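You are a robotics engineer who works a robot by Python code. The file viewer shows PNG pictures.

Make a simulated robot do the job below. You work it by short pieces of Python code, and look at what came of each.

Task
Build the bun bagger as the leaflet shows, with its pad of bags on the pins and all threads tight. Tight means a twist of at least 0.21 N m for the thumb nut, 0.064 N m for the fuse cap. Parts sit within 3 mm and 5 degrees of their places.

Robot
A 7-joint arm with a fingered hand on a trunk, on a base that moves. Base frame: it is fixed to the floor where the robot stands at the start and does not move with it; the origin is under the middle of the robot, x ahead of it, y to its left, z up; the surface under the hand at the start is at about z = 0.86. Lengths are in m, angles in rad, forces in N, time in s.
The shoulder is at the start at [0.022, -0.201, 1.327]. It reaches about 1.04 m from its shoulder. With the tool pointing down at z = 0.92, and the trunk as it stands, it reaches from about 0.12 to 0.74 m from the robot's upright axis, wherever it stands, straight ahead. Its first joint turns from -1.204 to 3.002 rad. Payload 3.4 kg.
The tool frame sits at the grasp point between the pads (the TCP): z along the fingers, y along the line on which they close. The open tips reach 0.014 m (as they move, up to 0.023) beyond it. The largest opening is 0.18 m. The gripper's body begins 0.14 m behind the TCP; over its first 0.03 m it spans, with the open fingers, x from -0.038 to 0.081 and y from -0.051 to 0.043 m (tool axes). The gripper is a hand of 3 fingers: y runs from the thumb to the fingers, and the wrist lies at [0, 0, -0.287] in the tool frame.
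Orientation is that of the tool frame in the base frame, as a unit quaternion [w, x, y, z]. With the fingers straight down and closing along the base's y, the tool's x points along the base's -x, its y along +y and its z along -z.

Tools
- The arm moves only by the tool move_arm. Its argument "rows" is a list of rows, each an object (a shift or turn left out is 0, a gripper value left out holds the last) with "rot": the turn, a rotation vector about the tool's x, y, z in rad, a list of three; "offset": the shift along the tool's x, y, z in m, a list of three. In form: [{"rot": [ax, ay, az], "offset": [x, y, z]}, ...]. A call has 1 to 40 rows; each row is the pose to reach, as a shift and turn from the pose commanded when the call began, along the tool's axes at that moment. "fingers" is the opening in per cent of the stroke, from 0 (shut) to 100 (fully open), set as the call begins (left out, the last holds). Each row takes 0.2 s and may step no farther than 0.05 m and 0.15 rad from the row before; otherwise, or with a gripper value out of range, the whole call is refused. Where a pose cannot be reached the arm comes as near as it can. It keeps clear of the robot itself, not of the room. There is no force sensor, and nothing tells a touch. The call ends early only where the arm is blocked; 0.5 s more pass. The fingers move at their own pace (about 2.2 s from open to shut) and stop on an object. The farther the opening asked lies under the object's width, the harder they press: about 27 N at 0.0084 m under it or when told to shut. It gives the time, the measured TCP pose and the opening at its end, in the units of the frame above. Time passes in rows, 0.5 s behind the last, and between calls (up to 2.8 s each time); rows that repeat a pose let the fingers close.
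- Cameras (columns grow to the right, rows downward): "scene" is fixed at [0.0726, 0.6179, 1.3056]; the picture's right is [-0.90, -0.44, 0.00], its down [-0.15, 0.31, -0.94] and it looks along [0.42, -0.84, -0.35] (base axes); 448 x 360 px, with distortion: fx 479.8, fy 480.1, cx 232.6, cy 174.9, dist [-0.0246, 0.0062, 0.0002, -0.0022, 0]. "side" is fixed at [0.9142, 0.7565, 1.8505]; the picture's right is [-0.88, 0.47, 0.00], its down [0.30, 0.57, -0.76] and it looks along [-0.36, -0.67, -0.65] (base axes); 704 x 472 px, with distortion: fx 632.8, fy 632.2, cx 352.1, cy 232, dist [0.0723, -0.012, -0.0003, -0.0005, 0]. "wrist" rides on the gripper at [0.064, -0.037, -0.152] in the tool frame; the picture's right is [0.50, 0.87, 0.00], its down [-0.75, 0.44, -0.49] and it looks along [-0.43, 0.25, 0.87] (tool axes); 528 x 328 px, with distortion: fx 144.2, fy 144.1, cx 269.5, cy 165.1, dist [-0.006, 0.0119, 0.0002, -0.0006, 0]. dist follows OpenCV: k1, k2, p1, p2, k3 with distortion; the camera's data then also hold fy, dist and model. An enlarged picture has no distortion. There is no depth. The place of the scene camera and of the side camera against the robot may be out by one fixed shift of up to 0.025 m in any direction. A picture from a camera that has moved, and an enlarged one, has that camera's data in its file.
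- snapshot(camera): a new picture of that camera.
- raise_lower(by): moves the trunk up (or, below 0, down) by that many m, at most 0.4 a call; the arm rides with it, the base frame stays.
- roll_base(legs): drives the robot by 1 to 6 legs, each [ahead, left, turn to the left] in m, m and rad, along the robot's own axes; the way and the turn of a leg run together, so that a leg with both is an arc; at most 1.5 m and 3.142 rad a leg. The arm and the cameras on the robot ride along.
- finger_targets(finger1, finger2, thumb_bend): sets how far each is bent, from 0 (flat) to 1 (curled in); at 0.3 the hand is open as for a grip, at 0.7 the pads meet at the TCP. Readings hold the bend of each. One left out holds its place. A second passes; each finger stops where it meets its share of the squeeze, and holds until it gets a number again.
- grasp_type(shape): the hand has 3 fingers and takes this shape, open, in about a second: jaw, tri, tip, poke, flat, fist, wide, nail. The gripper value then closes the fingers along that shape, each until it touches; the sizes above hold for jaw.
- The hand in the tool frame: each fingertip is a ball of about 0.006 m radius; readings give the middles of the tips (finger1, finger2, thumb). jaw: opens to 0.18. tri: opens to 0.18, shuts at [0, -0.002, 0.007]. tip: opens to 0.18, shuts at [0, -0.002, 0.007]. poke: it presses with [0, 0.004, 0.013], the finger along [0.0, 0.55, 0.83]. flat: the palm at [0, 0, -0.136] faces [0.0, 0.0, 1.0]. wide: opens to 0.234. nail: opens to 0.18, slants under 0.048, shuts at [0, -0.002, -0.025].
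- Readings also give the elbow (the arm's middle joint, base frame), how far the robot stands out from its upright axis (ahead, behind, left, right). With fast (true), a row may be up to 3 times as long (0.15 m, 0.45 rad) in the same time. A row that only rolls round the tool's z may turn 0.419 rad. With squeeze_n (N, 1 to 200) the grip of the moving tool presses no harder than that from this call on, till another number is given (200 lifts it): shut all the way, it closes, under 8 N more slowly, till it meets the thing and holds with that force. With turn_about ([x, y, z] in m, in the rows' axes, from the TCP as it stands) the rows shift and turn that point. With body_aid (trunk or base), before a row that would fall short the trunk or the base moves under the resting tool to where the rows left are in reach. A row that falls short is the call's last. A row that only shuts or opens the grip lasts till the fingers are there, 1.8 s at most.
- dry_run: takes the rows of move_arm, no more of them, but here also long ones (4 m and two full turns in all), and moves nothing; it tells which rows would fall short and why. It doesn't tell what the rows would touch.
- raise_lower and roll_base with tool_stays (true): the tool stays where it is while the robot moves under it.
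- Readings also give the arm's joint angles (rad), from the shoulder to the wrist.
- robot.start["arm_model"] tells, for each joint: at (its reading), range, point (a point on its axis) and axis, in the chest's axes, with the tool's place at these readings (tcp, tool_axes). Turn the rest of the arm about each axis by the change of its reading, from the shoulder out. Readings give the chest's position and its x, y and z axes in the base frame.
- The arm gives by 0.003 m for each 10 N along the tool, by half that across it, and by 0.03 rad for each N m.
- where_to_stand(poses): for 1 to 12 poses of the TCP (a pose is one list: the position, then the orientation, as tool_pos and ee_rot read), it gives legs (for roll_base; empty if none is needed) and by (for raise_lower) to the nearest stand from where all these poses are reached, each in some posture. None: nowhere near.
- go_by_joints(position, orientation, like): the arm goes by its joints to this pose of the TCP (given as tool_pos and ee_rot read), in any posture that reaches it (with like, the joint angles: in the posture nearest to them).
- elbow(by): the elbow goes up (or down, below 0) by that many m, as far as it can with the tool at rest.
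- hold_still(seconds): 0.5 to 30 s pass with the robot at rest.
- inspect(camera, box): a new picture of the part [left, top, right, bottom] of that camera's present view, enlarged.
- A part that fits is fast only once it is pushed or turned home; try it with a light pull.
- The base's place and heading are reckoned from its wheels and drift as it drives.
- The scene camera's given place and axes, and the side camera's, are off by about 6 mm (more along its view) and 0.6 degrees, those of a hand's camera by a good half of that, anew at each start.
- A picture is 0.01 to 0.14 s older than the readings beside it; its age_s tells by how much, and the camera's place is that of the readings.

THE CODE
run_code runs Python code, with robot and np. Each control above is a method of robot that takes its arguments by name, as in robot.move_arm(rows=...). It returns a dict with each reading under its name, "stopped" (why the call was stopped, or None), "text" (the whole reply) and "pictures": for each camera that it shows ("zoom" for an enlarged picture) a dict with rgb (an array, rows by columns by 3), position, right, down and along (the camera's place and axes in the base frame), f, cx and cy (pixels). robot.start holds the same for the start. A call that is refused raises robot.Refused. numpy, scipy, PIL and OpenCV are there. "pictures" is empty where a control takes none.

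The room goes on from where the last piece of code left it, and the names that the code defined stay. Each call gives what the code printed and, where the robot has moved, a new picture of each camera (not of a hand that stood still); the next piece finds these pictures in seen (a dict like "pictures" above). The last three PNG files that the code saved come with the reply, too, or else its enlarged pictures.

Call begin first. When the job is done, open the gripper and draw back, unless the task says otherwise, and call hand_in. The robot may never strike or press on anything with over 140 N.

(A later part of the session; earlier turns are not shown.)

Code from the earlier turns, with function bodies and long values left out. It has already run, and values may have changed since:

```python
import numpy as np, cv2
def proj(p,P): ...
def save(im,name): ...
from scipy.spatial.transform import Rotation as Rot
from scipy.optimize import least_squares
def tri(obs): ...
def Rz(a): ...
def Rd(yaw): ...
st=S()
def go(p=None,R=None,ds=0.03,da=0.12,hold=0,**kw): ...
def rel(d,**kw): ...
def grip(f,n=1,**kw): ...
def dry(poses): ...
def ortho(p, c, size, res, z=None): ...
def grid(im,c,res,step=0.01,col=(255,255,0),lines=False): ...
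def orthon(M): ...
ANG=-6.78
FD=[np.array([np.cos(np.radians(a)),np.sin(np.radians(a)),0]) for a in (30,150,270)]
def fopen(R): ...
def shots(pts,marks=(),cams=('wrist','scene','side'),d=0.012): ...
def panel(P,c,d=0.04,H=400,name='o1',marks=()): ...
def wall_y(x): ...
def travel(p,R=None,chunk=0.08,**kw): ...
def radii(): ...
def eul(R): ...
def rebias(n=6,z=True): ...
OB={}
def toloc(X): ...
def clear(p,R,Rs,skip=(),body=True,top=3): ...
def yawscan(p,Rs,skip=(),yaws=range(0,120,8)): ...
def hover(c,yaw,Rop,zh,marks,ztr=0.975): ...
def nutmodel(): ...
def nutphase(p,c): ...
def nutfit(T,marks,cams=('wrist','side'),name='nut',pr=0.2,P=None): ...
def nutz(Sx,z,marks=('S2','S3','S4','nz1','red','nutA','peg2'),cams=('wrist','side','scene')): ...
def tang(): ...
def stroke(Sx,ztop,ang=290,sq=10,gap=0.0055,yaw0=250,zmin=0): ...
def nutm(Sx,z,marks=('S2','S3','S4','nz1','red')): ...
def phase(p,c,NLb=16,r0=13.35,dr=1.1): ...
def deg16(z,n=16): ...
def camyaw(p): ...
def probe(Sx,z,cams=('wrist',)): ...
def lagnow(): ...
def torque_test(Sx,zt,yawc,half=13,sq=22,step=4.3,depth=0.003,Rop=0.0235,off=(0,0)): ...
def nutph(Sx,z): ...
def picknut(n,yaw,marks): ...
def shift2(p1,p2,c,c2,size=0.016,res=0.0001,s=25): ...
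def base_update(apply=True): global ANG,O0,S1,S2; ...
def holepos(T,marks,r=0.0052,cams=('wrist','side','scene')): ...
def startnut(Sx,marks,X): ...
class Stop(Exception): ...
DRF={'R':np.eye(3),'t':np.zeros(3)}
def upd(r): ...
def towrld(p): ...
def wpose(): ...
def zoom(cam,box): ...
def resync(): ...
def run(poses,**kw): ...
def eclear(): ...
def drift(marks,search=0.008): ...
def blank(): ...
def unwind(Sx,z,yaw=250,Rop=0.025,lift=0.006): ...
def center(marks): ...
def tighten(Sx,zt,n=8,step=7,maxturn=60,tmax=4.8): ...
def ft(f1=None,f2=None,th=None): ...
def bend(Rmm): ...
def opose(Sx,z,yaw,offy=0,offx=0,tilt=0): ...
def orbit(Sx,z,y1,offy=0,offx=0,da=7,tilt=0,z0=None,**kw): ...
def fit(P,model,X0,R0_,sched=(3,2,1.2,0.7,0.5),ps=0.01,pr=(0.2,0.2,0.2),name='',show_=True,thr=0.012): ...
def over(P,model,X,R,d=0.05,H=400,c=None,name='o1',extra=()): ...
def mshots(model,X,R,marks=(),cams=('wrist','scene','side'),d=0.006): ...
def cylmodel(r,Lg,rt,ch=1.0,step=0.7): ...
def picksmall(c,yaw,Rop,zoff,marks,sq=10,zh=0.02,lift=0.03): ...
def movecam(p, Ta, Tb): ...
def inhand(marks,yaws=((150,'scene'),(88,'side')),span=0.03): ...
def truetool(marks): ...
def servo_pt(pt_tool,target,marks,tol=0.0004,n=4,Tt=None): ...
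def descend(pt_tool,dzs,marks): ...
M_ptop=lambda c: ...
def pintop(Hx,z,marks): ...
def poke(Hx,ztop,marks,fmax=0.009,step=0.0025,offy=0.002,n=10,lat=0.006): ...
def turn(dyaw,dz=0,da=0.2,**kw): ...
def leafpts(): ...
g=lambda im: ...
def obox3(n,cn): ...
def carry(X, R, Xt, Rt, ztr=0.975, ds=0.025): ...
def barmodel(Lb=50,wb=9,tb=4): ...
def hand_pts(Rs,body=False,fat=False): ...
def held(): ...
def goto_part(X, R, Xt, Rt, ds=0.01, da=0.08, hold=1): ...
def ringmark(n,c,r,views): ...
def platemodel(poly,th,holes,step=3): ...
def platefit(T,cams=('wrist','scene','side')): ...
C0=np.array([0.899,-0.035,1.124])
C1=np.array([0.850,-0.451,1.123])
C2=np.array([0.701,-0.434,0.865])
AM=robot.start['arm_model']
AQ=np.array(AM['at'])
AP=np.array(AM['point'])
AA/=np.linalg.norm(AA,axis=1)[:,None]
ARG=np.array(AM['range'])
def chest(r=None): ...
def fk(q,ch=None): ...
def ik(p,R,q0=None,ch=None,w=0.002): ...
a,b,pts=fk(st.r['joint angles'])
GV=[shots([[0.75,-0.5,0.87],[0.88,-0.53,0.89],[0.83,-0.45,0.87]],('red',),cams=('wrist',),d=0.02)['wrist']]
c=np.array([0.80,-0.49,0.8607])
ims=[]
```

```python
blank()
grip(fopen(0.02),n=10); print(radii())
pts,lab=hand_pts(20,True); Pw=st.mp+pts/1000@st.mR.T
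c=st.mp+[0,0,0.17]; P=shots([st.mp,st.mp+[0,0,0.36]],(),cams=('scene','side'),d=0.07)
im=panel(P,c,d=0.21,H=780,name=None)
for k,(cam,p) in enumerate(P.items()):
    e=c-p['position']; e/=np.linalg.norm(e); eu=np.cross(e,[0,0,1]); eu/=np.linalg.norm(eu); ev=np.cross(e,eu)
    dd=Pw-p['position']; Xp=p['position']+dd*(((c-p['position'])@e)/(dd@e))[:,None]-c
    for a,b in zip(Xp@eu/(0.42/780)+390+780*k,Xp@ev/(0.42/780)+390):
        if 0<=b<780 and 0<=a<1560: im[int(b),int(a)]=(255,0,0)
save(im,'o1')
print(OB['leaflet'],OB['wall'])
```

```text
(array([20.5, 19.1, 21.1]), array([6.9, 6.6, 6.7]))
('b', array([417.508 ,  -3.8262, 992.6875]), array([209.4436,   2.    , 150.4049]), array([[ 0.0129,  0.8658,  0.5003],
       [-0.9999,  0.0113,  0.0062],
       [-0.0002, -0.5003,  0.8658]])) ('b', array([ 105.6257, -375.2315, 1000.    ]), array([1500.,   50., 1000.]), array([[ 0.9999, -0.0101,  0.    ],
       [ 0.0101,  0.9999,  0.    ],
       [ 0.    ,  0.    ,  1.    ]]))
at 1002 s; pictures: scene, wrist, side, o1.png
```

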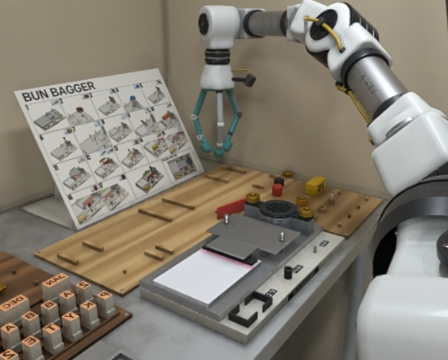

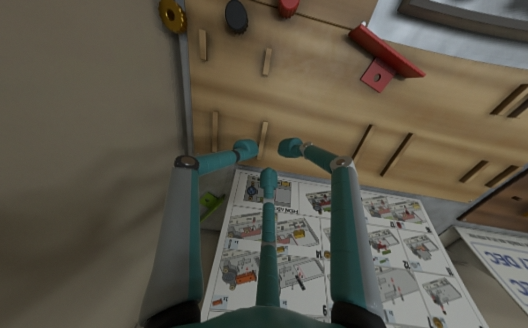

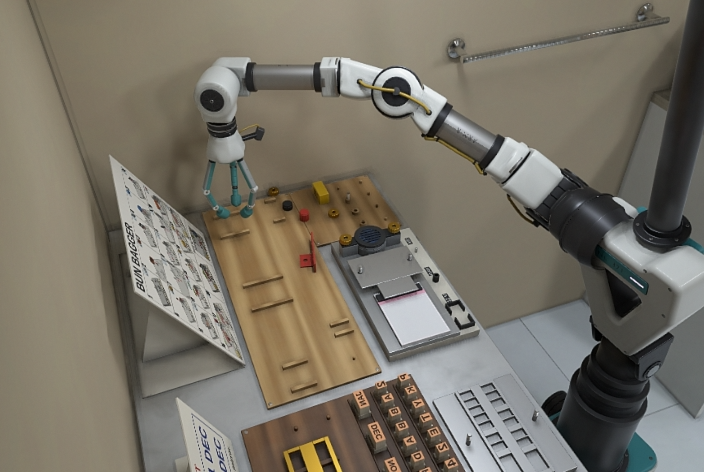

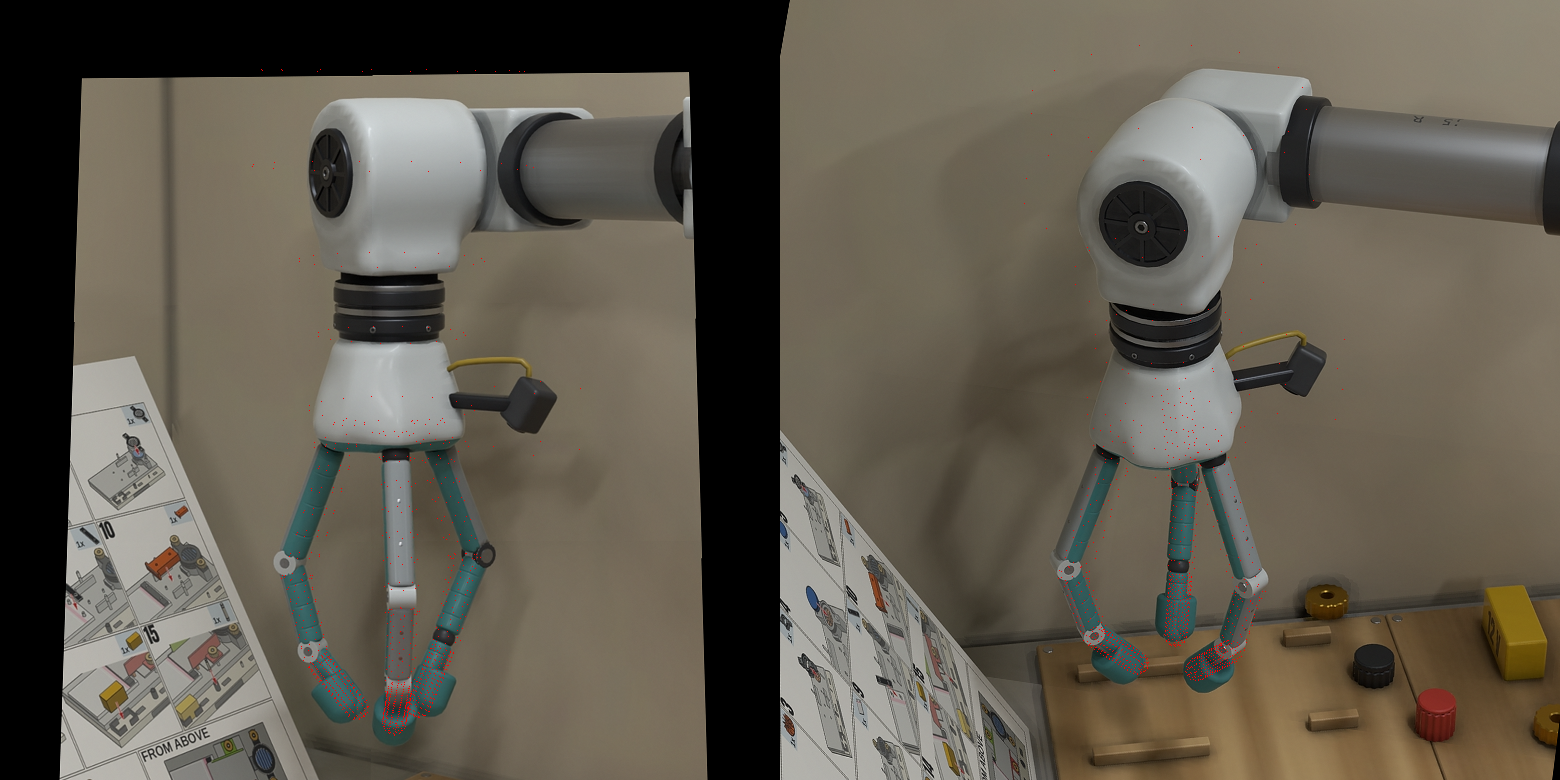

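```python
def pan_uv(p,c,d,H,xy,cam):
    e=np.array(c)-p['position']; e/=np.linalg.norm(e); eu=np.cross(e,[0,0,1]) if cam!='wrist' else np.cross(p['down'],e); eu/=np.linalg.norm(eu); ev=np.cross(e,eu)
    return proj(p,np.array(c)+((xy[0]-H/2)*eu+(xy[1]-H/2)*ev)*2*d/H)[0]
for n,a,b in (('f2k2',(285,563),(1068,570)),('f2k1',(309,651),(1093,636)),('f1k2',(402,597),(1250,587)),('f1k1',(399,685),(1224,650)),('thk2',(480,554),(1183,483)),('thk1',(443,635),(1178,565)),('f2k3',(331,447),(1107,453)),('f1k3',(396,455),(1213,461)),('cap6',(326,173),(1141,227)),('cam',(532,404),(1306,368))):
    Xk,e=tri([(P['scene'],pan_uv(P['scene'],c,0.21,780,a,'scene')),(P['side'],pan_uv(P['side'],c,0.21,780,(b[0]-780,b[1]),'side'))]); t=st.mR.T@(Xk-st.mp)*1000
    print(n,np.round(t,1),'rad %.1f'%np.hypot(*t[:2]),np.round(e*1000,1))
# leaflet right edge overlay
ims=[]
for p in GV:
    im=p['rgb'].copy()
    for A_,B_,col in ((C2,C1,(255,0,0)),([0.65,wall_y(0.65),0.8607],[0.905,wall_y(0.905),0.8607],(0,255,255)),([0.905,-0.568,0.8607],[0.905,-0.568,1.0],(0,255,255))):
        for s in np.linspace(0,1,80):
            Q=np.array(A_)+(np.array(B_)-A_)*s
            if (Q-p['position'])@p['along']>0.02:
                u,v=proj(p,Q)[0]; cv2.circle(im,(int(u),int(v)),1,col,-1)
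    ims.append(im); print(im.shape)
save(ims[0],'o1'); save(ims[1],'o2')
```

```text
f2k2 [-50.6  35.5 -69.7] rad 61.8 [0.2 0.2]
f2k1 [-39.   27.6 -20.6] rad 47.8 [0.5 0.5]
f1k2 [ 50.4  30.9 -68.6] rad 59.1 [1.5 1.5]
f1k1 [ 34.9  21.  -16.4] rad 40.7 [1.5 1.5]
thk2 [ -2.7 -63.8 -69.5] rad 63.8 [1.5 1.5]
thk1 [ -1.8 -38.  -27.9] rad 38.0 [0.1 0.1]
f2k3 [ -31.4   17.5 -136.2] rad 35.9 [0.3 0.3]
f1k3 [  27.2   17.6 -139. ] rad 32.4 [1.1 1.1]
cap6 [  -7.6   37.5 -286.7] rad 38.2 [0.1 0.1]
cam [  69.3  -40.2 -166.8] rad 80.2 [0.5 0.5]
(927, 1951, 3)
(1234, 1538, 3)
at 1002 s; pictures: o1.png, o2.png
```

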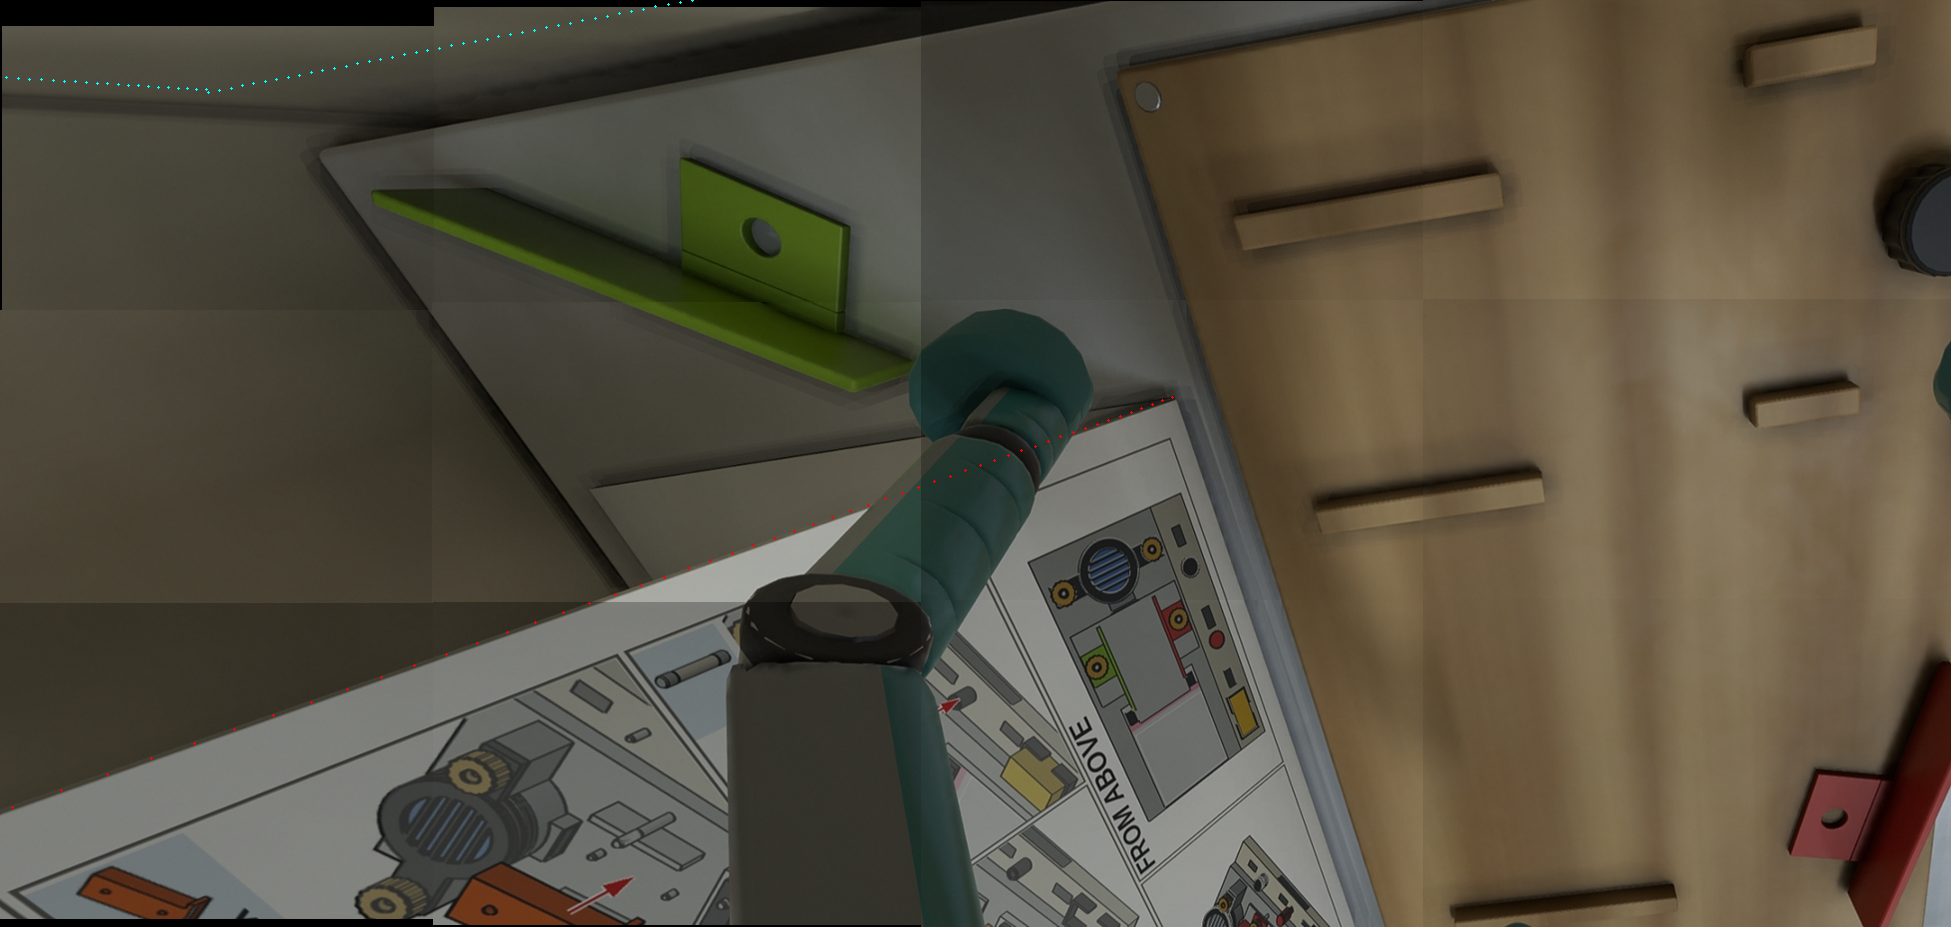

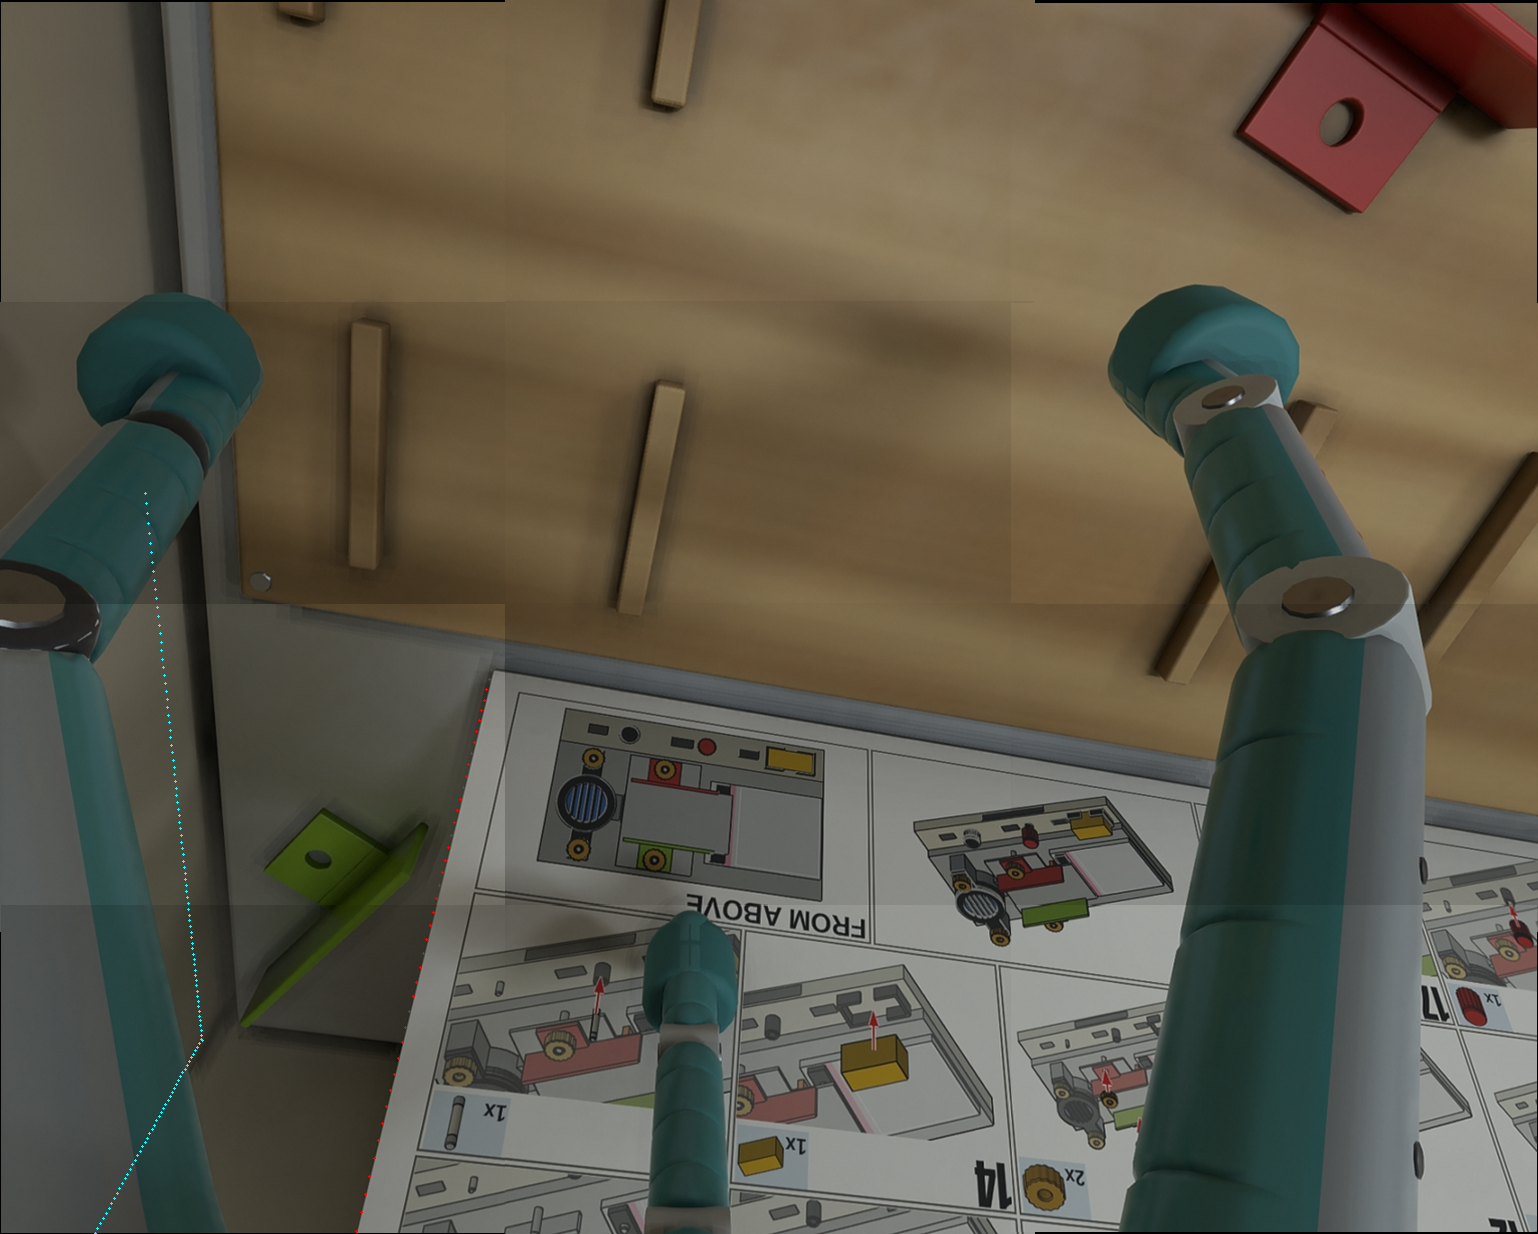

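```python
def fing(i,Rr):
    a=np.radians(np.interp(Rr,[6,19.5,34,47.7,69,96,138],[49,45,40,33,18,0,-25]) if i<2 else np.interp(Rr,[-20,6,10.5,20.5,34,47.6,68,96,138],[50,33,32,29,24,18,8,-5,-30]))
    b=np.array([Rr,8.5+np.interp(Rr,[-16.5,-5,6,96,118,138],[-10.7,-4.3,0,0,-9,-22])]); k1=b-(37 if i<2 else 41)*np.array([-np.sin(a),np.cos(a)]); k3=np.array([31,-140.])
    d=k1-k3; L=np.linalg.norm(d); l1,l2=77,(52 if i<2 else 49); x=min(l1,(L*L+l1*l1-l2*l2)/(2*L)); h=np.sqrt(max(0,l1*l1-x*x)); u=d/L; k2=k3+u*x+h*np.array([u[1],-u[0]])
    return [FD[i]*k[0]+np.array([0,0,k[1]]) for k in (b,k1,k2,k3)]
def hsph(Rs):
    out=[]
    for i,Rr in enumerate(np.broadcast_to(Rs,3)):
        b,k1,k2,k3=fing(i,Rr)
        for A_,B_,r,n in ((b,k1,6.5,8),(k1,k2,7.5,10),(k2,k3,8,14)):
            s=np.linspace(0,1,n,endpoint=False)[:,None]; out.append(np.c_[A_+(B_-A_)*s,np.full(n,r),np.full(n,i)])
    out.append(np.array([[18*np.cos(t),18*np.sin(t),-156,25,3] for t in np.arange(6)*np.pi/3]+[[0,0,-185,34,3],[0,0,-215,32,3],[0,0,-250,43,3],[0,0,-287,50,3],[69,-40,-165,20,4],[50,-29,-162,10,4]]))
    return np.vstack(out)
def asph(q,ch=None):
    pc,Rc=ch or chest(); Rm=Rc.copy(); t=pc.copy(); pts=[];ax=[]
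    for i in range(7):
        pts.append(Rm@AP[i]+t); ax.append(Rm@AA[i]); Ri=Rot.from_rotvec(AA[i]*(q[i]-AQ[i])).as_matrix(); t=t+Rm@(AP[i]-Ri@AP[i]); Rm=Rm@Ri
    w=pts[5]; fe=pts[4]+ax[4]*((w-pts[4])@ax[4]); out=[[*(fe-ax[4]*s),0.042 if s<0.06 else 0.04] for s in np.arange(0,0.3,0.02)]+[[*pts[3],0.075],[*(pts[3]+ax[3]*0.04),0.06],[*(pts[3]-ax[3]*0.04),0.06]]
    return np.array(out)
def wall_y(x): return -0.4555-0.117*x
lu=(C0-C1)/np.linalg.norm(C0-C1); lv=(C1-C2); lv-=lu*(lv@lu); lv/=np.linalg.norm(lv); lw=np.cross(lu,lv); lw*=np.sign(lw[0])
def boxd(Pw,c,Rb,h):
    q=np.abs((Pw-c)@Rb)-h; return np.linalg.norm(np.maximum(q,0),axis=1)+np.minimum(q.max(1),0)
LB=(C2+lu*0.21+lv*0.149+lw*0.002,np.c_[lu,lv,lw],np.array([0.21,0.150,0.002]))
def envd(Pw,r):
    return dict(leaf=(boxd(Pw,*LB)-r).min()*1000,wall=((Pw[:,1]-wall_y(Pw[:,0]))*0.993-r).min()*1000,table=(Pw[:,2]-np.where((Pw[:,0]<0.70)|(Pw[:,1]>-0.445),0.872,0.8607)-r).min()*1000)
# guide frame: origin hole centre on tab top; x = tab direction (outward), y = left
Xg=np.array([0.7893,-0.502,0.8647]); Rg_=Rz(-129.3)
def guided(Pw,r,Xg,Rg,sgn=1):
    return np.minimum(boxd(Pw,Xg+Rg@np.array([-0.020,0.015*sgn,0.0095]),Rg,np.array([0.002,0.054,0.0135])),boxd(Pw,Xg+Rg@np.array([-0.002,0,-0.002]),Rg,np.array([0.016,0.02,0.002])))-r
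print(fing(0,20),fing(2,20))
for nm,pt in (('short',[0.772,-0.462,0.888]),('long',[0.855,-0.530,0.888]),('c1',[0.7965,-0.523,0.8647]),('c2',[0.7655,-0.4975,0.8647])): print(nm,np.round(Rg_.T@(np.array(pt)-Xg)*1000,1))
q=np.array(st.r['joint angles']); A_=asph(q); print(A_[0],fk(q)[2][5], envd(A_[:,:3],A_[:,3]))
```

```text
[array([17.3205, 10.    ,  8.5   ]), array([ 39.91  ,  23.0421, -17.7416]), array([ 50.8806,  29.3759, -68.175 ]), array([  26.8468,   15.5   , -140.    ])] [array([ -0. , -20. ,   8.5]), array([ -0.    , -39.971 , -27.3072]), array([ -0.    , -63.5922, -70.2379]), array([  -0.,  -31., -140.])]
short [-20.  -38.7  23.3]
long [-19.9  68.6  23.3]
c1 [11.7 18.9  0. ]
c2 [ 11.6 -21.3   0. ]
[ 0.5892 -0.4274  1.2511  0.042 ] [ 0.6256 -0.372   1.2514] {'leaf': np.float64(248.7069599885158), 'wall': np.float64(54.33087499737788), 'table': np.float64(285.44432433527015)}
at 1002 s; pictures: none, as the robot has not moved
```

```python
import time
def Rtilt(th,ph,ps):
    # tool z: tilted th from straight down toward azimuth ph; ps = yaw before tilting
    return Rot.from_rotvec(np.radians(th)*np.array([np.sin(np.radians(ph)),-np.cos(np.radians(ph)),0])).as_matrix()@Rd(ps)
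print(Rtilt(45,0,0)[:,2])
HS={}
def hs(Rs):
    k=tuple(np.round(Rs,0))
    if k not in HS: HS[k]=hsph(np.array(k))
    return HS[k]
def gg(x,Xg=Xg,Rg=Rg_,sgn=1,full=False,gap=6):
    th,ph,ps,s,h,d0,Rp=x; Rt=Rtilt(th,ph,ps); n=Rg[:,0]
    cen=Xg+Rg@np.array([-20+d0,s,h])/1000; p=cen-Rt[:,2]*0.0085
    cs=np.array([n@Rt@FD[i] for i in range(3)]); act=np.abs(cs)>0.38
    Rc=np.where(act,(np.sign(cs)*8.5-d0)/np.where(act,cs,1),Rp); Ro=np.where(act,Rc+gap/np.maximum(np.abs(cs),0.38),Rp)
    pen=np.maximum(0,np.array([10,10,5])-Rc).sum()*3+np.maximum(0,Rc-35).sum()
    bs=np.array([Rg.T@(cen+Rt@FD[i]*Rc[i]/1000-Xg)*1000 for i in range(3)])
    for b in bs[act]: pen+=3*(max(0,b[2]-20)+max(0,-35-sgn*b[1]))
    out={}
    for Rs in (Rc,Ro):
        H=hs(np.clip(Rs,0,60)); Pw=p+H[:,:3]@Rt.T/1000; r=H[:,3]/1000; d=envd(Pw,r); d['table']+=4
        g=guided(Pw,r,Xg,Rg,sgn)*1000
        if Rs is Rc: m=np.ones(len(H),bool); m[[k for i in range(3) if act[i] for k in (32*i,32*i+1)]]=False; pen+=3*max(0,0.5-g[m].min())
        else: d['guide']=g.min()+8
        for k,v in d.items(): out[k]=min(out.get(k,1e9),v)
    w=p-Rt[:,2]*0.287; out['wrist']=(w[1]-wall_y(w[0]))*993-85
    sc=min(out.values())-pen
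    return (sc,out,p,Rt,Rc,Ro,cs,bs,pen) if full else sc
rng=np.random.default_rng(0); lo=np.array([20,-35,-130,-35,8,-8,8]); hi=np.array([75,10,250,25,21,8,40]); t0=time.time(); res=[]
while time.time()-t0<14:
    x=lo+(hi-lo)*rng.random(7); res.append((gg(x),x))
res.sort(key=lambda a:-a[0]); print(len(res),[round(r[0],1) for r in res[:10]])
def climb(x,n=500,f=gg):
    b=f(x)
    for k in range(n):
        y=np.clip(x+rng.normal(size=7)*np.array([4,2,6,3,2,1.2,3])*(1 if k<n/2 else 0.3)*(rng.random(7)<0.6),lo,hi); v=f(y)
        if v>b: b,x=v,y
    return b,x
best=[]
for r_ in res[:24]:
    if time.time()-t0>45: break
    best.append(climb(r_[1]))
best.sort(key=lambda a:-a[0])
for b,x in best:
    o=gg(x,full=True); print('%.1f'%b,np.round(x,0),{k:round(float(v)) for k,v in o[1].items()},np.round(o[4]),np.round(o[6],2))
```

```text
[ 0.7071  0.     -0.7071]
6039 [np.float64(-3.4), np.float64(-7.4), np.float64(-7.4), np.float64(-7.4), np.float64(-7.5), np.float64(-7.7), np.float64(-7.8), np.float64(-7.9), np.float64(-8.1), np.float64(-8.1)]
-0.0 [ 20. -23.  -0.  -2.  11.   4.  34.] {'leaf': 0, 'wall': 0, 'table': 1, 'guide': 9, 'wrist': 3} [34. 14.  5.] [ 0.14 -0.92  0.79]
-2.5 [ 20. -35.  11.  17.  15.   4.  18.] {'leaf': -2, 'wall': -2, 'table': 10, 'guide': 10, 'wrist': 13} [18. 13.  7.] [ 0.35 -0.99  0.64]
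-5.2 [ 64. -14. -38.  25.  14.   2.  24.] {'leaf': -5, 'wall': -5, 'table': -5, 'guide': 13, 'wrist': -4} [18. 24.  7.] [-0.62 -0.29  0.9 ]
-7.1 [ 28.  -6. 107. -30.   8.  -1.  23.] {'leaf': -7, 'wall': 12, 'table': -5, 'guide': 9, 'wrist': -6} [11. 23.  9.] [ 0.89 -0.12 -0.77]
-7.2 [ 32. -20.  99. -15.  13.  -4.  29.] {'leaf': -7, 'wall': 18, 'table': -5, 'guide': 11, 'wrist': 25} [13. 29.  6.] [ 0.95 -0.25 -0.7 ]
-7.3 [ 65. -27. -73.   3.  14.   1.  33.] {'leaf': -7, 'wall': 37, 'table': -3, 'guide': 4, 'wrist': 66} [11. 33. 10.] [-0.93  0.19  0.74]
-7.3 [ 53. -31. -70.   7.  13.   1.  23.] {'leaf': -7, 'wall': 40, 'table': 5, 'guide': 6, 'wrist': 69} [11. 23.  9.] [-0.89  0.07  0.82]
-7.3 [ 41. -24.  20.  -7.  16.   4.  10.] {'leaf': -7, 'wall': 9, 'table': 1, 'guide': 4, 'wrist': 36} [11. 13.  8.] [ 0.42 -0.98  0.56]
-7.4 [ 53. -25. -81.   4.  19.   4.  19.] {'leaf': -7, 'wall': 29, 'table': 10, 'guide': 10, 'wrist': 47} [13. 19.  7.] [-0.96  0.29  0.66]
-7.4 [ 61. -22. -82.  14.  14.   5.  15.] {'leaf': -7, 'wall': 24, 'table': 4, 'guide': 4, 'wrist': 34} [14. 15.  6.] [-0.96  0.36  0.6 ]
-7.4 [ 57. -23.  38. -27.  13.   1.  24.] {'leaf': -7, 'wall': 19, 'table': -6, 'guide': 12, 'wrist': 59} [12. 10. 24.] [ 0.62 -0.96  0.34]
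-7.4 [ 49. -27. 166.  20.  18.  -2.  21.] {'leaf': -7, 'wall': 30, 'table': 7, 'guide': 7, 'wrist': 47} [21. 14.  7.] [ 0.16  0.76 -0.92]
-7.4 [ 51. -34.  36. -25.  19.   1.  29.] {'leaf': -7, 'wall': 41, 'table': 9, 'guide': 14, 'wrist': 93} [11. 10. 29.] [ 0.68 -0.97  0.29]
-7.4 [ 34.  -9. 126. -35.  16.  -2.  25.] {'leaf': -7, 'wall': 18, 'table': -1, 'guide': 14, 'wrist': 5} [14. 25.  8.] [ 0.73  0.18 -0.91]
-7.4 [ 51. -21. -81.   5.  16.   2.  24.] {'leaf': -7, 'wall': 26, 'table': 4, 'guide': 4, 'wrist': 32} [11. 24. 11.] [-0.95  0.3   0.65]
-7.4 [ 34. -17.  16. -28.  13.   4.  16.] {'leaf': -7, 'wall': 7, 'table': 5, 'guide': 9, 'wrist': 19} [16. 13.  8.] [ 0.37 -0.97  0.6 ]
-7.5 [ 34. -18. 143.   4.  15.   1.  32.] {'leaf': -7, 'wall': 7, 'table': 1, 'guide': 1, 'wrist': 6} [14. 15. 10.] [ 0.5   0.47 -0.98]
-7.5 [ 38. -25. 151. -14.  18.   1.  23.] {'leaf': -8, 'wall': 31, 'table': 7, 'guide': 10, 'wrist': 40} [23. 12. 10.] [ 0.38  0.6  -0.98]
-7.5 [ 49. -35. -57.  10.  19.   0.  27.] {'leaf': -8, 'wall': 34, 'table': 4, 'guide': 14, 'wrist': 77} [11. 27.  9.] [-0.76 -0.18  0.94]
-7.5 [ 35. -31.  20. -25.   9.   3.  19.] {'leaf': -8, 'wall': 26, 'table': -3, 'guide': 14, 'wrist': 58} [12. 12. 10.] [ 0.46 -1.    0.53]
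-7.6 [ 43. -22. -78.  -3.  19.   2.  34.] {'leaf': -8, 'wall': 24, 'table': 11, 'guide': 11, 'wrist': 29} [12. 34.  9.] [-0.94  0.23  0.71]
-7.7 [ 25. -20.  22. -16.   9.   2.  17.] {'leaf': -8, 'wall': -3, 'table': 0, 'guide': 14, 'wrist': 12} [13. 11. 12.] [ 0.48 -0.99  0.51]
-7.7 [ 22. -34.  91. -12.  14.  -5.  31.] {'leaf': -8, 'wall': 22, 'table': -2, 'guide': 14, 'wrist': 39} [14. 31.  6.] [ 0.99 -0.35 -0.64]
-7.7 [ 53. -18.  74. -28.  17.  -1.  29.] {'leaf': -8, 'wall': 15, 'table': 0, 'guide': 14, 'wrist': 41} [11. 10. 29.] [ 0.93 -0.67 -0.25]
at 1002 s; pictures: none, as the robot has not moved
```

```python
def leafd(Pw,r):
    d=(Pw-C2); a=-(d@lu); b=d@lv-0.149; w=np.maximum(np.abs(d@lw-0.002)-0.002,0); top=np.abs(b)-0.150
    e=np.maximum(a,top); outd=np.sqrt(np.maximum(a,0)**2+np.maximum(top,0)**2+w**2)-r
    return np.where((e<0)&(w<r),outd+e*np.sqrt(np.maximum(0,1-(w/r)**2)),outd)
def envd(Pw,r):
    return dict(leaf=leafd(Pw,r).min()*1000,wall=((Pw[:,1]-wall_y(Pw[:,0]))*0.993-r).min()*1000,table=(Pw[:,2]-np.where((Pw[:,0]<0.70)|(Pw[:,1]>-0.445),0.872,0.8607)-r).min()*1000)
def gg(x,Xg=Xg,Rg=Rg_,sgn=1,full=False,gap=4.5):
    th,ph,ps,s,h,d0,Rp=x; Rt=Rtilt(th,ph,ps); n=Rg[:,0]
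    cen=Xg+Rg@np.array([-20+d0,s,h])/1000; p=cen-Rt[:,2]*0.0085
    cs=np.array([n@Rt@FD[i] for i in range(3)]); act=np.abs(cs)>0.38
    Rc=np.where(act,(np.sign(cs)*8.5-d0)/np.where(act,cs,1),Rp); Ro=np.where(act,Rc+gap/np.maximum(np.abs(cs),0.38),Rp)
    pen=np.maximum(0,np.array([10,10,3])-Rc).sum()*3+np.maximum(0,Rc-35)[act].sum()
    bs=np.array([Rg.T@(cen+Rt@FD[i]*Rc[i]/1000-Xg)*1000 for i in range(3)])
    for b in bs[act]: pen+=3*(max(0,b[2]-20)+max(0,-35-sgn*b[1])+max(0,sgn*b[1]-60))
    out={}
    for Rs in (Rc,Ro):
        H=hs(np.clip(Rs,0,138)); Pw=p+H[:,:3]@Rt.T/1000; r=H[:,3]/1000; d=envd(Pw,r); d['table']=d['table']*2+8
        g=guided(Pw,r,Xg,Rg,sgn)*1000
        if Rs is Rc: m=np.ones(len(H),bool); m[[k for i in range(3) if act[i] for k in (32*i,32*i+1)]]=False; pen+=3*max(0,0.5-g[m].min())
        else: d['guide']=g.min()*3+8
        for k,v in d.items(): out[k]=min(out.get(k,1e9),v)
    w=p-Rt[:,2]*0.287; out['wrist']=(w[1]-wall_y(w[0]))*993-85
    sc=min(out.values())-pen
    return (sc,out,p,Rt,Rc,Ro,cs,bs,pen) if full else sc
lo=np.array([0,-70,-130,-38,6,-8,8]); hi=np.array([80,20,230,30,21,8,138])
def search(f,T=40,top=10):
    t0=time.time(); res=[]
    while time.time()-t0<T*0.3:
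        x=lo+(hi-lo)*rng.random(7); res.append((f(x),x))
    res.sort(key=lambda a:-a[0]); best=[]
    for r_ in res[:60]:
        if time.time()-t0>T*0.8: break
        best.append(climb(r_[1],200,f))
    best.sort(key=lambda a:-a[0])
    for i in range(len(best)):
        if time.time()-t0>T: break
        best[i]=climb(best[i][1],600,f)
    best.sort(key=lambda a:-a[0])
    for b,x in best[:top]:
        o=f(x,full=True); print('%.1f'%b,np.round(x,0),{k:round(float(v)) for k,v in o[1].items()},np.round(o[4]),np.round(o[6],2))
    return best
best=search(gg,50,14)
```

```text
7.4 [  9. -29. -30. -30.  16.   6. 138.] {'leaf': 8, 'wall': 19, 'table': 18, 'guide': 22, 'wrist': 7} [138.  22.   3.] [-0.36 -0.63  0.99]
6.7 [ 10. -24. -31. -31.  17.   3. 138.] {'leaf': 7, 'wall': 20, 'table': 21, 'guide': 21, 'wrist': 7} [138.  18.   6.] [-0.37 -0.62  0.99]
5.6 [ 11. -26. -24. -22.  17.   3. 135.] {'leaf': 6, 'wall': 13, 'table': 8, 'guide': 21, 'wrist': 6} [135.  16.   6.] [-0.26 -0.7   0.97]
5.6 [ 12. -30. -22. -19.  17.   5. 138.] {'leaf': 6, 'wall': 12, 'table': 6, 'guide': 21, 'wrist': 6} [138.  19.   3.] [-0.22 -0.73  0.95]
5.6 [  7. -36. -31. -34.  17.   5. 136.] {'leaf': 6, 'wall': 22, 'table': 24, 'guide': 22, 'wrist': 10} [136.  22.   3.] [-0.37 -0.62  0.99]
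4.3 [ 10. -20.  93. -27.  18.  -1. 134.] {'leaf': 4, 'wall': 4, 'table': 19, 'guide': 21, 'wrist': 5} [ 10. 134.  10.] [ 0.97 -0.3  -0.67]
4.3 [ 11. -22.  97. -21.  18.  -1. 134.] {'leaf': 4, 'wall': 6, 'table': 10, 'guide': 21, 'wrist': 5} [ 10. 134.  10.] [ 0.96 -0.24 -0.72]
3.6 [  6. -35. -26. -36.  18.   5. 116.] {'leaf': 4, 'wall': 20, 'table': 11, 'guide': 21, 'wrist': 6} [116.  20.   4.] [-0.28 -0.69  0.97]
3.4 [ 10. -12.  91. -35.  16.  -3. 134.] {'leaf': 3, 'wall': 3, 'table': 21, 'guide': 21, 'wrist': 3} [ 12. 134.   8.] [ 0.98 -0.35 -0.64]
3.1 [ 12.  -9.  90. -36.  17.  -5. 134.] {'leaf': 3, 'wall': 3, 'table': 19, 'guide': 21, 'wrist': 3} [ 13. 134.   6.] [ 0.98 -0.37 -0.62]
2.3 [ 15. -29.  -3.  -4.  10.   6.  32.] {'leaf': 2, 'wall': 2, 'table': 7, 'guide': 10, 'wrist': 4} [32. 16.  3.] [ 0.1  -0.91  0.81]
2.2 [ 13. -31.  -2.  -4.  17.   6.  38.] {'leaf': 2, 'wall': 2, 'table': 20, 'guide': 14, 'wrist': 3} [38. 16.  3.] [ 0.12 -0.92  0.8 ]
2.0 [ 13. -32.  -2.  -3.  17.   6.  24.] {'leaf': 2, 'wall': 2, 'table': 25, 'guide': 10, 'wrist': 3} [24. 16.  3.] [ 0.13 -0.92  0.79]
1.7 [ 13. -33.   1.  -3.  18.   6.  75.] {'leaf': 2, 'wall': 2, 'table': 7, 'guide': 21, 'wrist': 2} [75. 16.  3.] [ 0.17 -0.94  0.77]
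at 1002 s; pictures: none, as the robot has not moved
```

```python
c=np.array([0.74,-0.48,0.8667]); save(np.hstack([grid(ortho(p,c,(0.2,0.16),0.00025,0.8667),c,0.00025,0.02) for p in GV]),'o1')
lo=np.array([0,-130,-130,-30,8,-8,8]); hi=np.array([50,20,230,15,20,8,40])
for Xq,a in (([0.715,-0.492,0.8647],-129),([0.715,-0.492,0.8647],-140)):
    print(Xq,a); b2=search(lambda x,full=False:gg(x,np.array(Xq),Rz(a),full=full,gap=6),22,6)
```

```text
[0.715, -0.492, 0.8647] -129
10.9 [   5. -116.  -31.  -19.   20.    6.   40.] {'leaf': 11, 'wall': 17, 'table': 15, 'guide': 26, 'wrist': 11} [40. 23.  3.] [-0.38 -0.61  0.99]
9.9 [   5. -124.  -31.  -23.   19.    5.   30.] {'leaf': 10, 'wall': 18, 'table': 15, 'guide': 25, 'wrist': 10} [30. 22.  4.] [-0.38 -0.61  0.99]
9.8 [  6. -57. -31. -21.  19.   4.  39.] {'leaf': 10, 'wall': 17, 'table': 10, 'guide': 26, 'wrist': 11} [39. 20.  5.] [-0.38 -0.61  0.99]
9.5 [   6. -105.  -26.  -11.   19.    6.   40.] {'leaf': 9, 'wall': 11, 'table': 13, 'guide': 21, 'wrist': 10} [40. 21.  3.] [-0.28 -0.68  0.97]
9.4 [  4. -88. -31. -23.  19.   4.  28.] {'leaf': 9, 'wall': 17, 'table': 15, 'guide': 21, 'wrist': 9} [28. 20.  5.] [-0.38 -0.61  0.99]
8.9 [  4. -68. -31. -20.  19.   0.  39.] {'leaf': 9, 'wall': 17, 'table': 13, 'guide': 25, 'wrist': 9} [39. 14.  8.] [-0.38 -0.61  0.99]
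[0.715, -0.492, 0.8647] -140
11.2 [   4. -102.  -38.  -30.   20.    5.   40.] {'leaf': 11, 'wall': 26, 'table': 15, 'guide': 25, 'wrist': 13} [40. 21.  3.] [-0.3  -0.67  0.98]
10.8 [  4. -67. -37. -30.  19.   5.  40.] {'leaf': 11, 'wall': 25, 'table': 12, 'guide': 25, 'wrist': 11} [40. 20.  4.] [-0.29 -0.69  0.97]
8.7 [   6. -103.  -24.  -11.   20.    6.   35.] {'leaf': 9, 'wall': 10, 'table': 15, 'guide': 10, 'wrist': 9} [35. 17.  3.] [-0.07 -0.82  0.9 ]
8.7 [   6. -130.  -25.  -13.   20.    6.   39.] {'leaf': 9, 'wall': 11, 'table': 17, 'guide': 26, 'wrist': 9} [39. 17.  3.] [-0.09 -0.81  0.9 ]
8.2 [  8. -56. -23.  -9.  19.   5.  37.] {'leaf': 8, 'wall': 8, 'table': 8, 'guide': 10, 'wrist': 8} [37. 17.  3.] [-0.06 -0.84  0.89]
8.2 [   3. -130.  203.  -30.   19.   -1.   40.] {'leaf': 8, 'wall': 29, 'table': 18, 'guide': 25, 'wrist': 9} [11. 10. 40.] [-0.68  0.97 -0.29]
at 1002 s; pictures: o1.png
```

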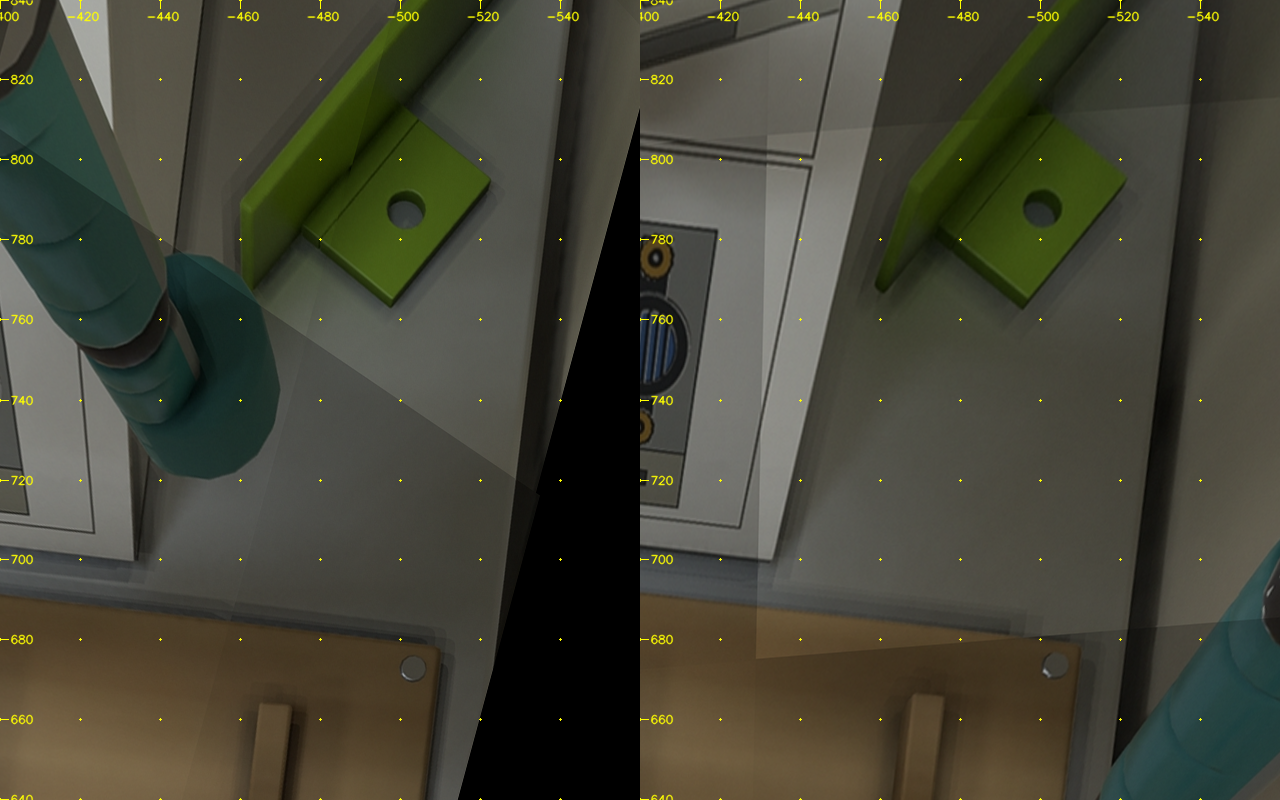

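```python
WR=[100]
_gg=gg
def gg2(x,Xq,Rq,full=False,gap=5):
    o=_gg(x,Xq,Rq,full=True,gap=gap); out=o[1]; out['wrist']+=85-WR[0]; sc=min(out.values())-o[8]
    return (sc,*o[1:]) if full else sc
lo=np.array([0,-130,-60,-34,8,-6,8]); hi=np.array([60,20,10,15,20,6,45])
for Xq,a in (([0.711,-0.494,0.8647],-129),([0.711,-0.494,0.8647],-140)):
    print(Xq,a); b2=search(lambda x,full=False:gg2(x,np.array(Xq),Rz(a),full=full),16,5)
# bracket extent
for n,a,b in (('brk',(588,112),(1308,80)),):
    Xk,e=tri([(P['scene'],pan_uv(P['scene'],st.mp+[0,0,0.17],0.21,780,a,'scene')),(P['side'],pan_uv(P['side'],st.mp+[0,0,0.17],0.21,780,(b[0]-780,b[1]),'side'))]); w=st.mp+[0,0,0.287]; q=np.array(st.r['joint angles']); A_=asph(q); off=A_[0,:3]-fk(q)[2][5]; fa=(A_[0,:3]-A_[1,:3])/0.02
    print(n,'offset',np.linalg.norm(off),'corner along offset',(Xk-w)@off/np.linalg.norm(off),'along forearm',(Xk-w)@fa,'z',(Xk-w)[2],e)
```

```text
[0.711, -0.494, 0.8647] -129
9.7 [  10. -109.  -29.   -6.   19.    6.   41.] {'leaf': 10, 'wall': 13, 'table': 10, 'guide': 13, 'wrist': 10} [41. 22.  3.] [-0.33 -0.64  0.97]
9.7 [  10. -114.  -31.  -12.   19.    6.   38.] {'leaf': 10, 'wall': 16, 'table': 11, 'guide': 19, 'wrist': 10} [38. 23.  3.] [-0.37 -0.61  0.98]
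9.5 [  9. -97. -32. -14.  19.   4.  33.] {'leaf': 10, 'wall': 17, 'table': 11, 'guide': 14, 'wrist': 10} [33. 21.  5.] [-0.38 -0.61  0.98]
8.6 [   9. -119.  -32.  -13.   17.    3.   30.] {'leaf': 9, 'wall': 17, 'table': 10, 'guide': 10, 'wrist': 9} [30. 19.  6.] [-0.38 -0.6   0.98]
8.1 [ 10. -63. -30. -13.  19.   1.  27.] {'leaf': 8, 'wall': 16, 'table': 9, 'guide': 10, 'wrist': 9} [27. 15.  8.] [-0.36 -0.63  0.99]
[0.711, -0.494, 0.8647] -140
11.8 [   7. -114.  -42.  -31.   19.    5.   40.] {'leaf': 12, 'wall': 32, 'table': 12, 'guide': 22, 'wrist': 12} [40. 22.  3.] [-0.37 -0.61  0.98]
11.5 [  6. -95. -42. -34.  19.   5.  36.] {'leaf': 12, 'wall': 33, 'table': 11, 'guide': 23, 'wrist': 12} [36. 22.  4.] [-0.37 -0.62  0.99]
11.4 [   7. -116.  -42.  -34.   20.    5.   35.] {'leaf': 11, 'wall': 33, 'table': 14, 'guide': 22, 'wrist': 12} [35. 23.  3.] [-0.38 -0.61  0.98]
10.4 [   8. -116.  -37.  -23.   19.    5.   45.] {'leaf': 10, 'wall': 25, 'table': 10, 'guide': 22, 'wrist': 11} [45. 19.  4.] [-0.29 -0.68  0.97]
9.9 [  6. -81. -42. -34.  19.   1.  42.] {'leaf': 10, 'wall': 32, 'table': 11, 'guide': 24, 'wrist': 10} [42. 15.  8.] [-0.37 -0.62  0.99]
brk offset 0.06630524188757468 corner along offset 0.09368539417186528 along forearm -0.04796336239491249 z 0.031244282797053158 [0.0002 0.0002]
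at 1002 s; pictures: none, as the robot has not moved
```

```python
blank()
go([0.61,-0.375,1.01]); travel([0.47,-0.08,1.02],0,fingers=60); rel([0,0,0],hold=1)
print(st.r['elbow'],st.r['stands out'],st.r['joint angles'])
r=robot.roll_base(legs=[[0.035,-0.16,0.0]]); upd(r); print(r['stopped'],r['robot x, y, heading'],r['elbow'],eclear())
resync(); rel([0,0,0.003],hold=2); rel([0,0,-0.003],hold=2); print(np.round((st.mp-st.p)*1000,1)); 
```

```text
[0.1318, -0.2108, 1.341] [0.546, 0.281, 0.269, 0.561] [0.155, 2.347, 0.126, 1.824, -0.803, 1.417, 1.836]
None [0.0404, 0.1077, -0.001] [0.1716, -0.3608, 1.3451] 0.11581981060805174
[ -1.1 -12.9  -3.2]
at 1016 s; pictures: scene, wrist, side
```

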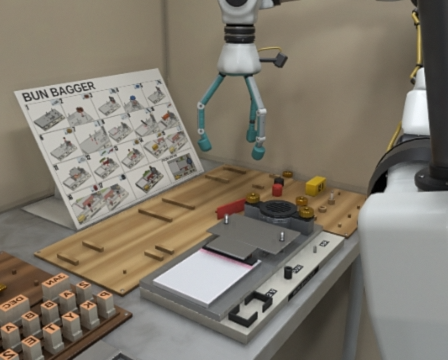

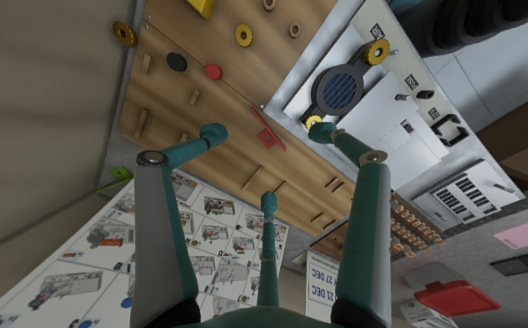

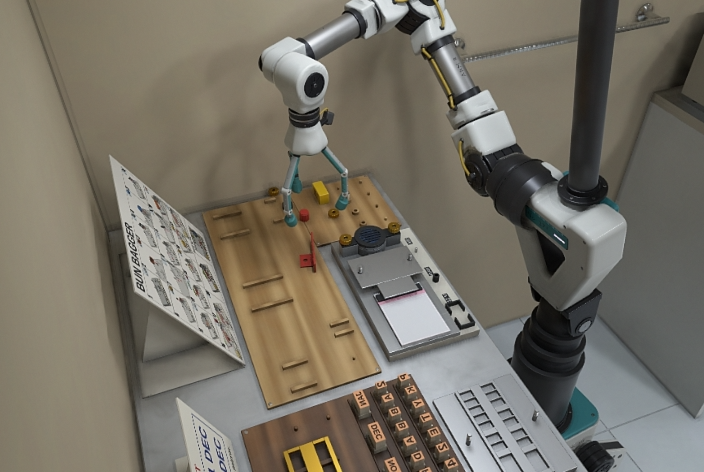

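```python
blank()
r=upd(robot.elbow(by=0.1)); print(r['stopped'],r['elbow'],eclear(),r['joint angles'])
resync()
for d in ([0.02,0,-0.02],[0.02,0,-0.01],[0.0,0.005,-0.005]):
    rel(d,hold=2); print(np.round((st.mp-st.p)*1000,1),np.round(eul(st.mR@st.R.T@Rz(ANG)),2),eclear())
rebias(2)
mk=('red','nutA','cupA','N2','S4','S3','fuseh')
drift(mk)
center(mk)
```

```text
None [0.1589, -0.3104, 1.3927] 0.1647294063861761 [0.199, 2.553, -0.091, 1.85, -0.611, 1.269, 1.649]
[1.3 4.8 1.6] [-0.07 -0.06 -0.04] 0.1550422063934705
[-0.4  5.7  1.8] [ 0.05 -0.04 -0.04] 0.1470866582365843
[-0.8  4.7  1.8] [ 0.05 -0.04  0.08] 0.1413744129475934
rebias [-0.6  5.2  1.8]
wfix [-0.5 -1.3 -0.8  0.9  1.   3.6] {'red': 0.04, 'S4': 0.06, 'S3': 0.07, 'fuseh': 0.08}
wfix [ 0.  -0.  -0.1  0.4  0.3  0.1] {'red': 0.03, 'S4': 0.05, 'S3': 0.04, 'fuseh': 0.05}
drift [-0.0015 -0.0022  0.    ] 0.22175786305947606
tcp err [ 1.9 -0.2 -1. ]
at 1021 s; pictures: scene, wrist, side
```

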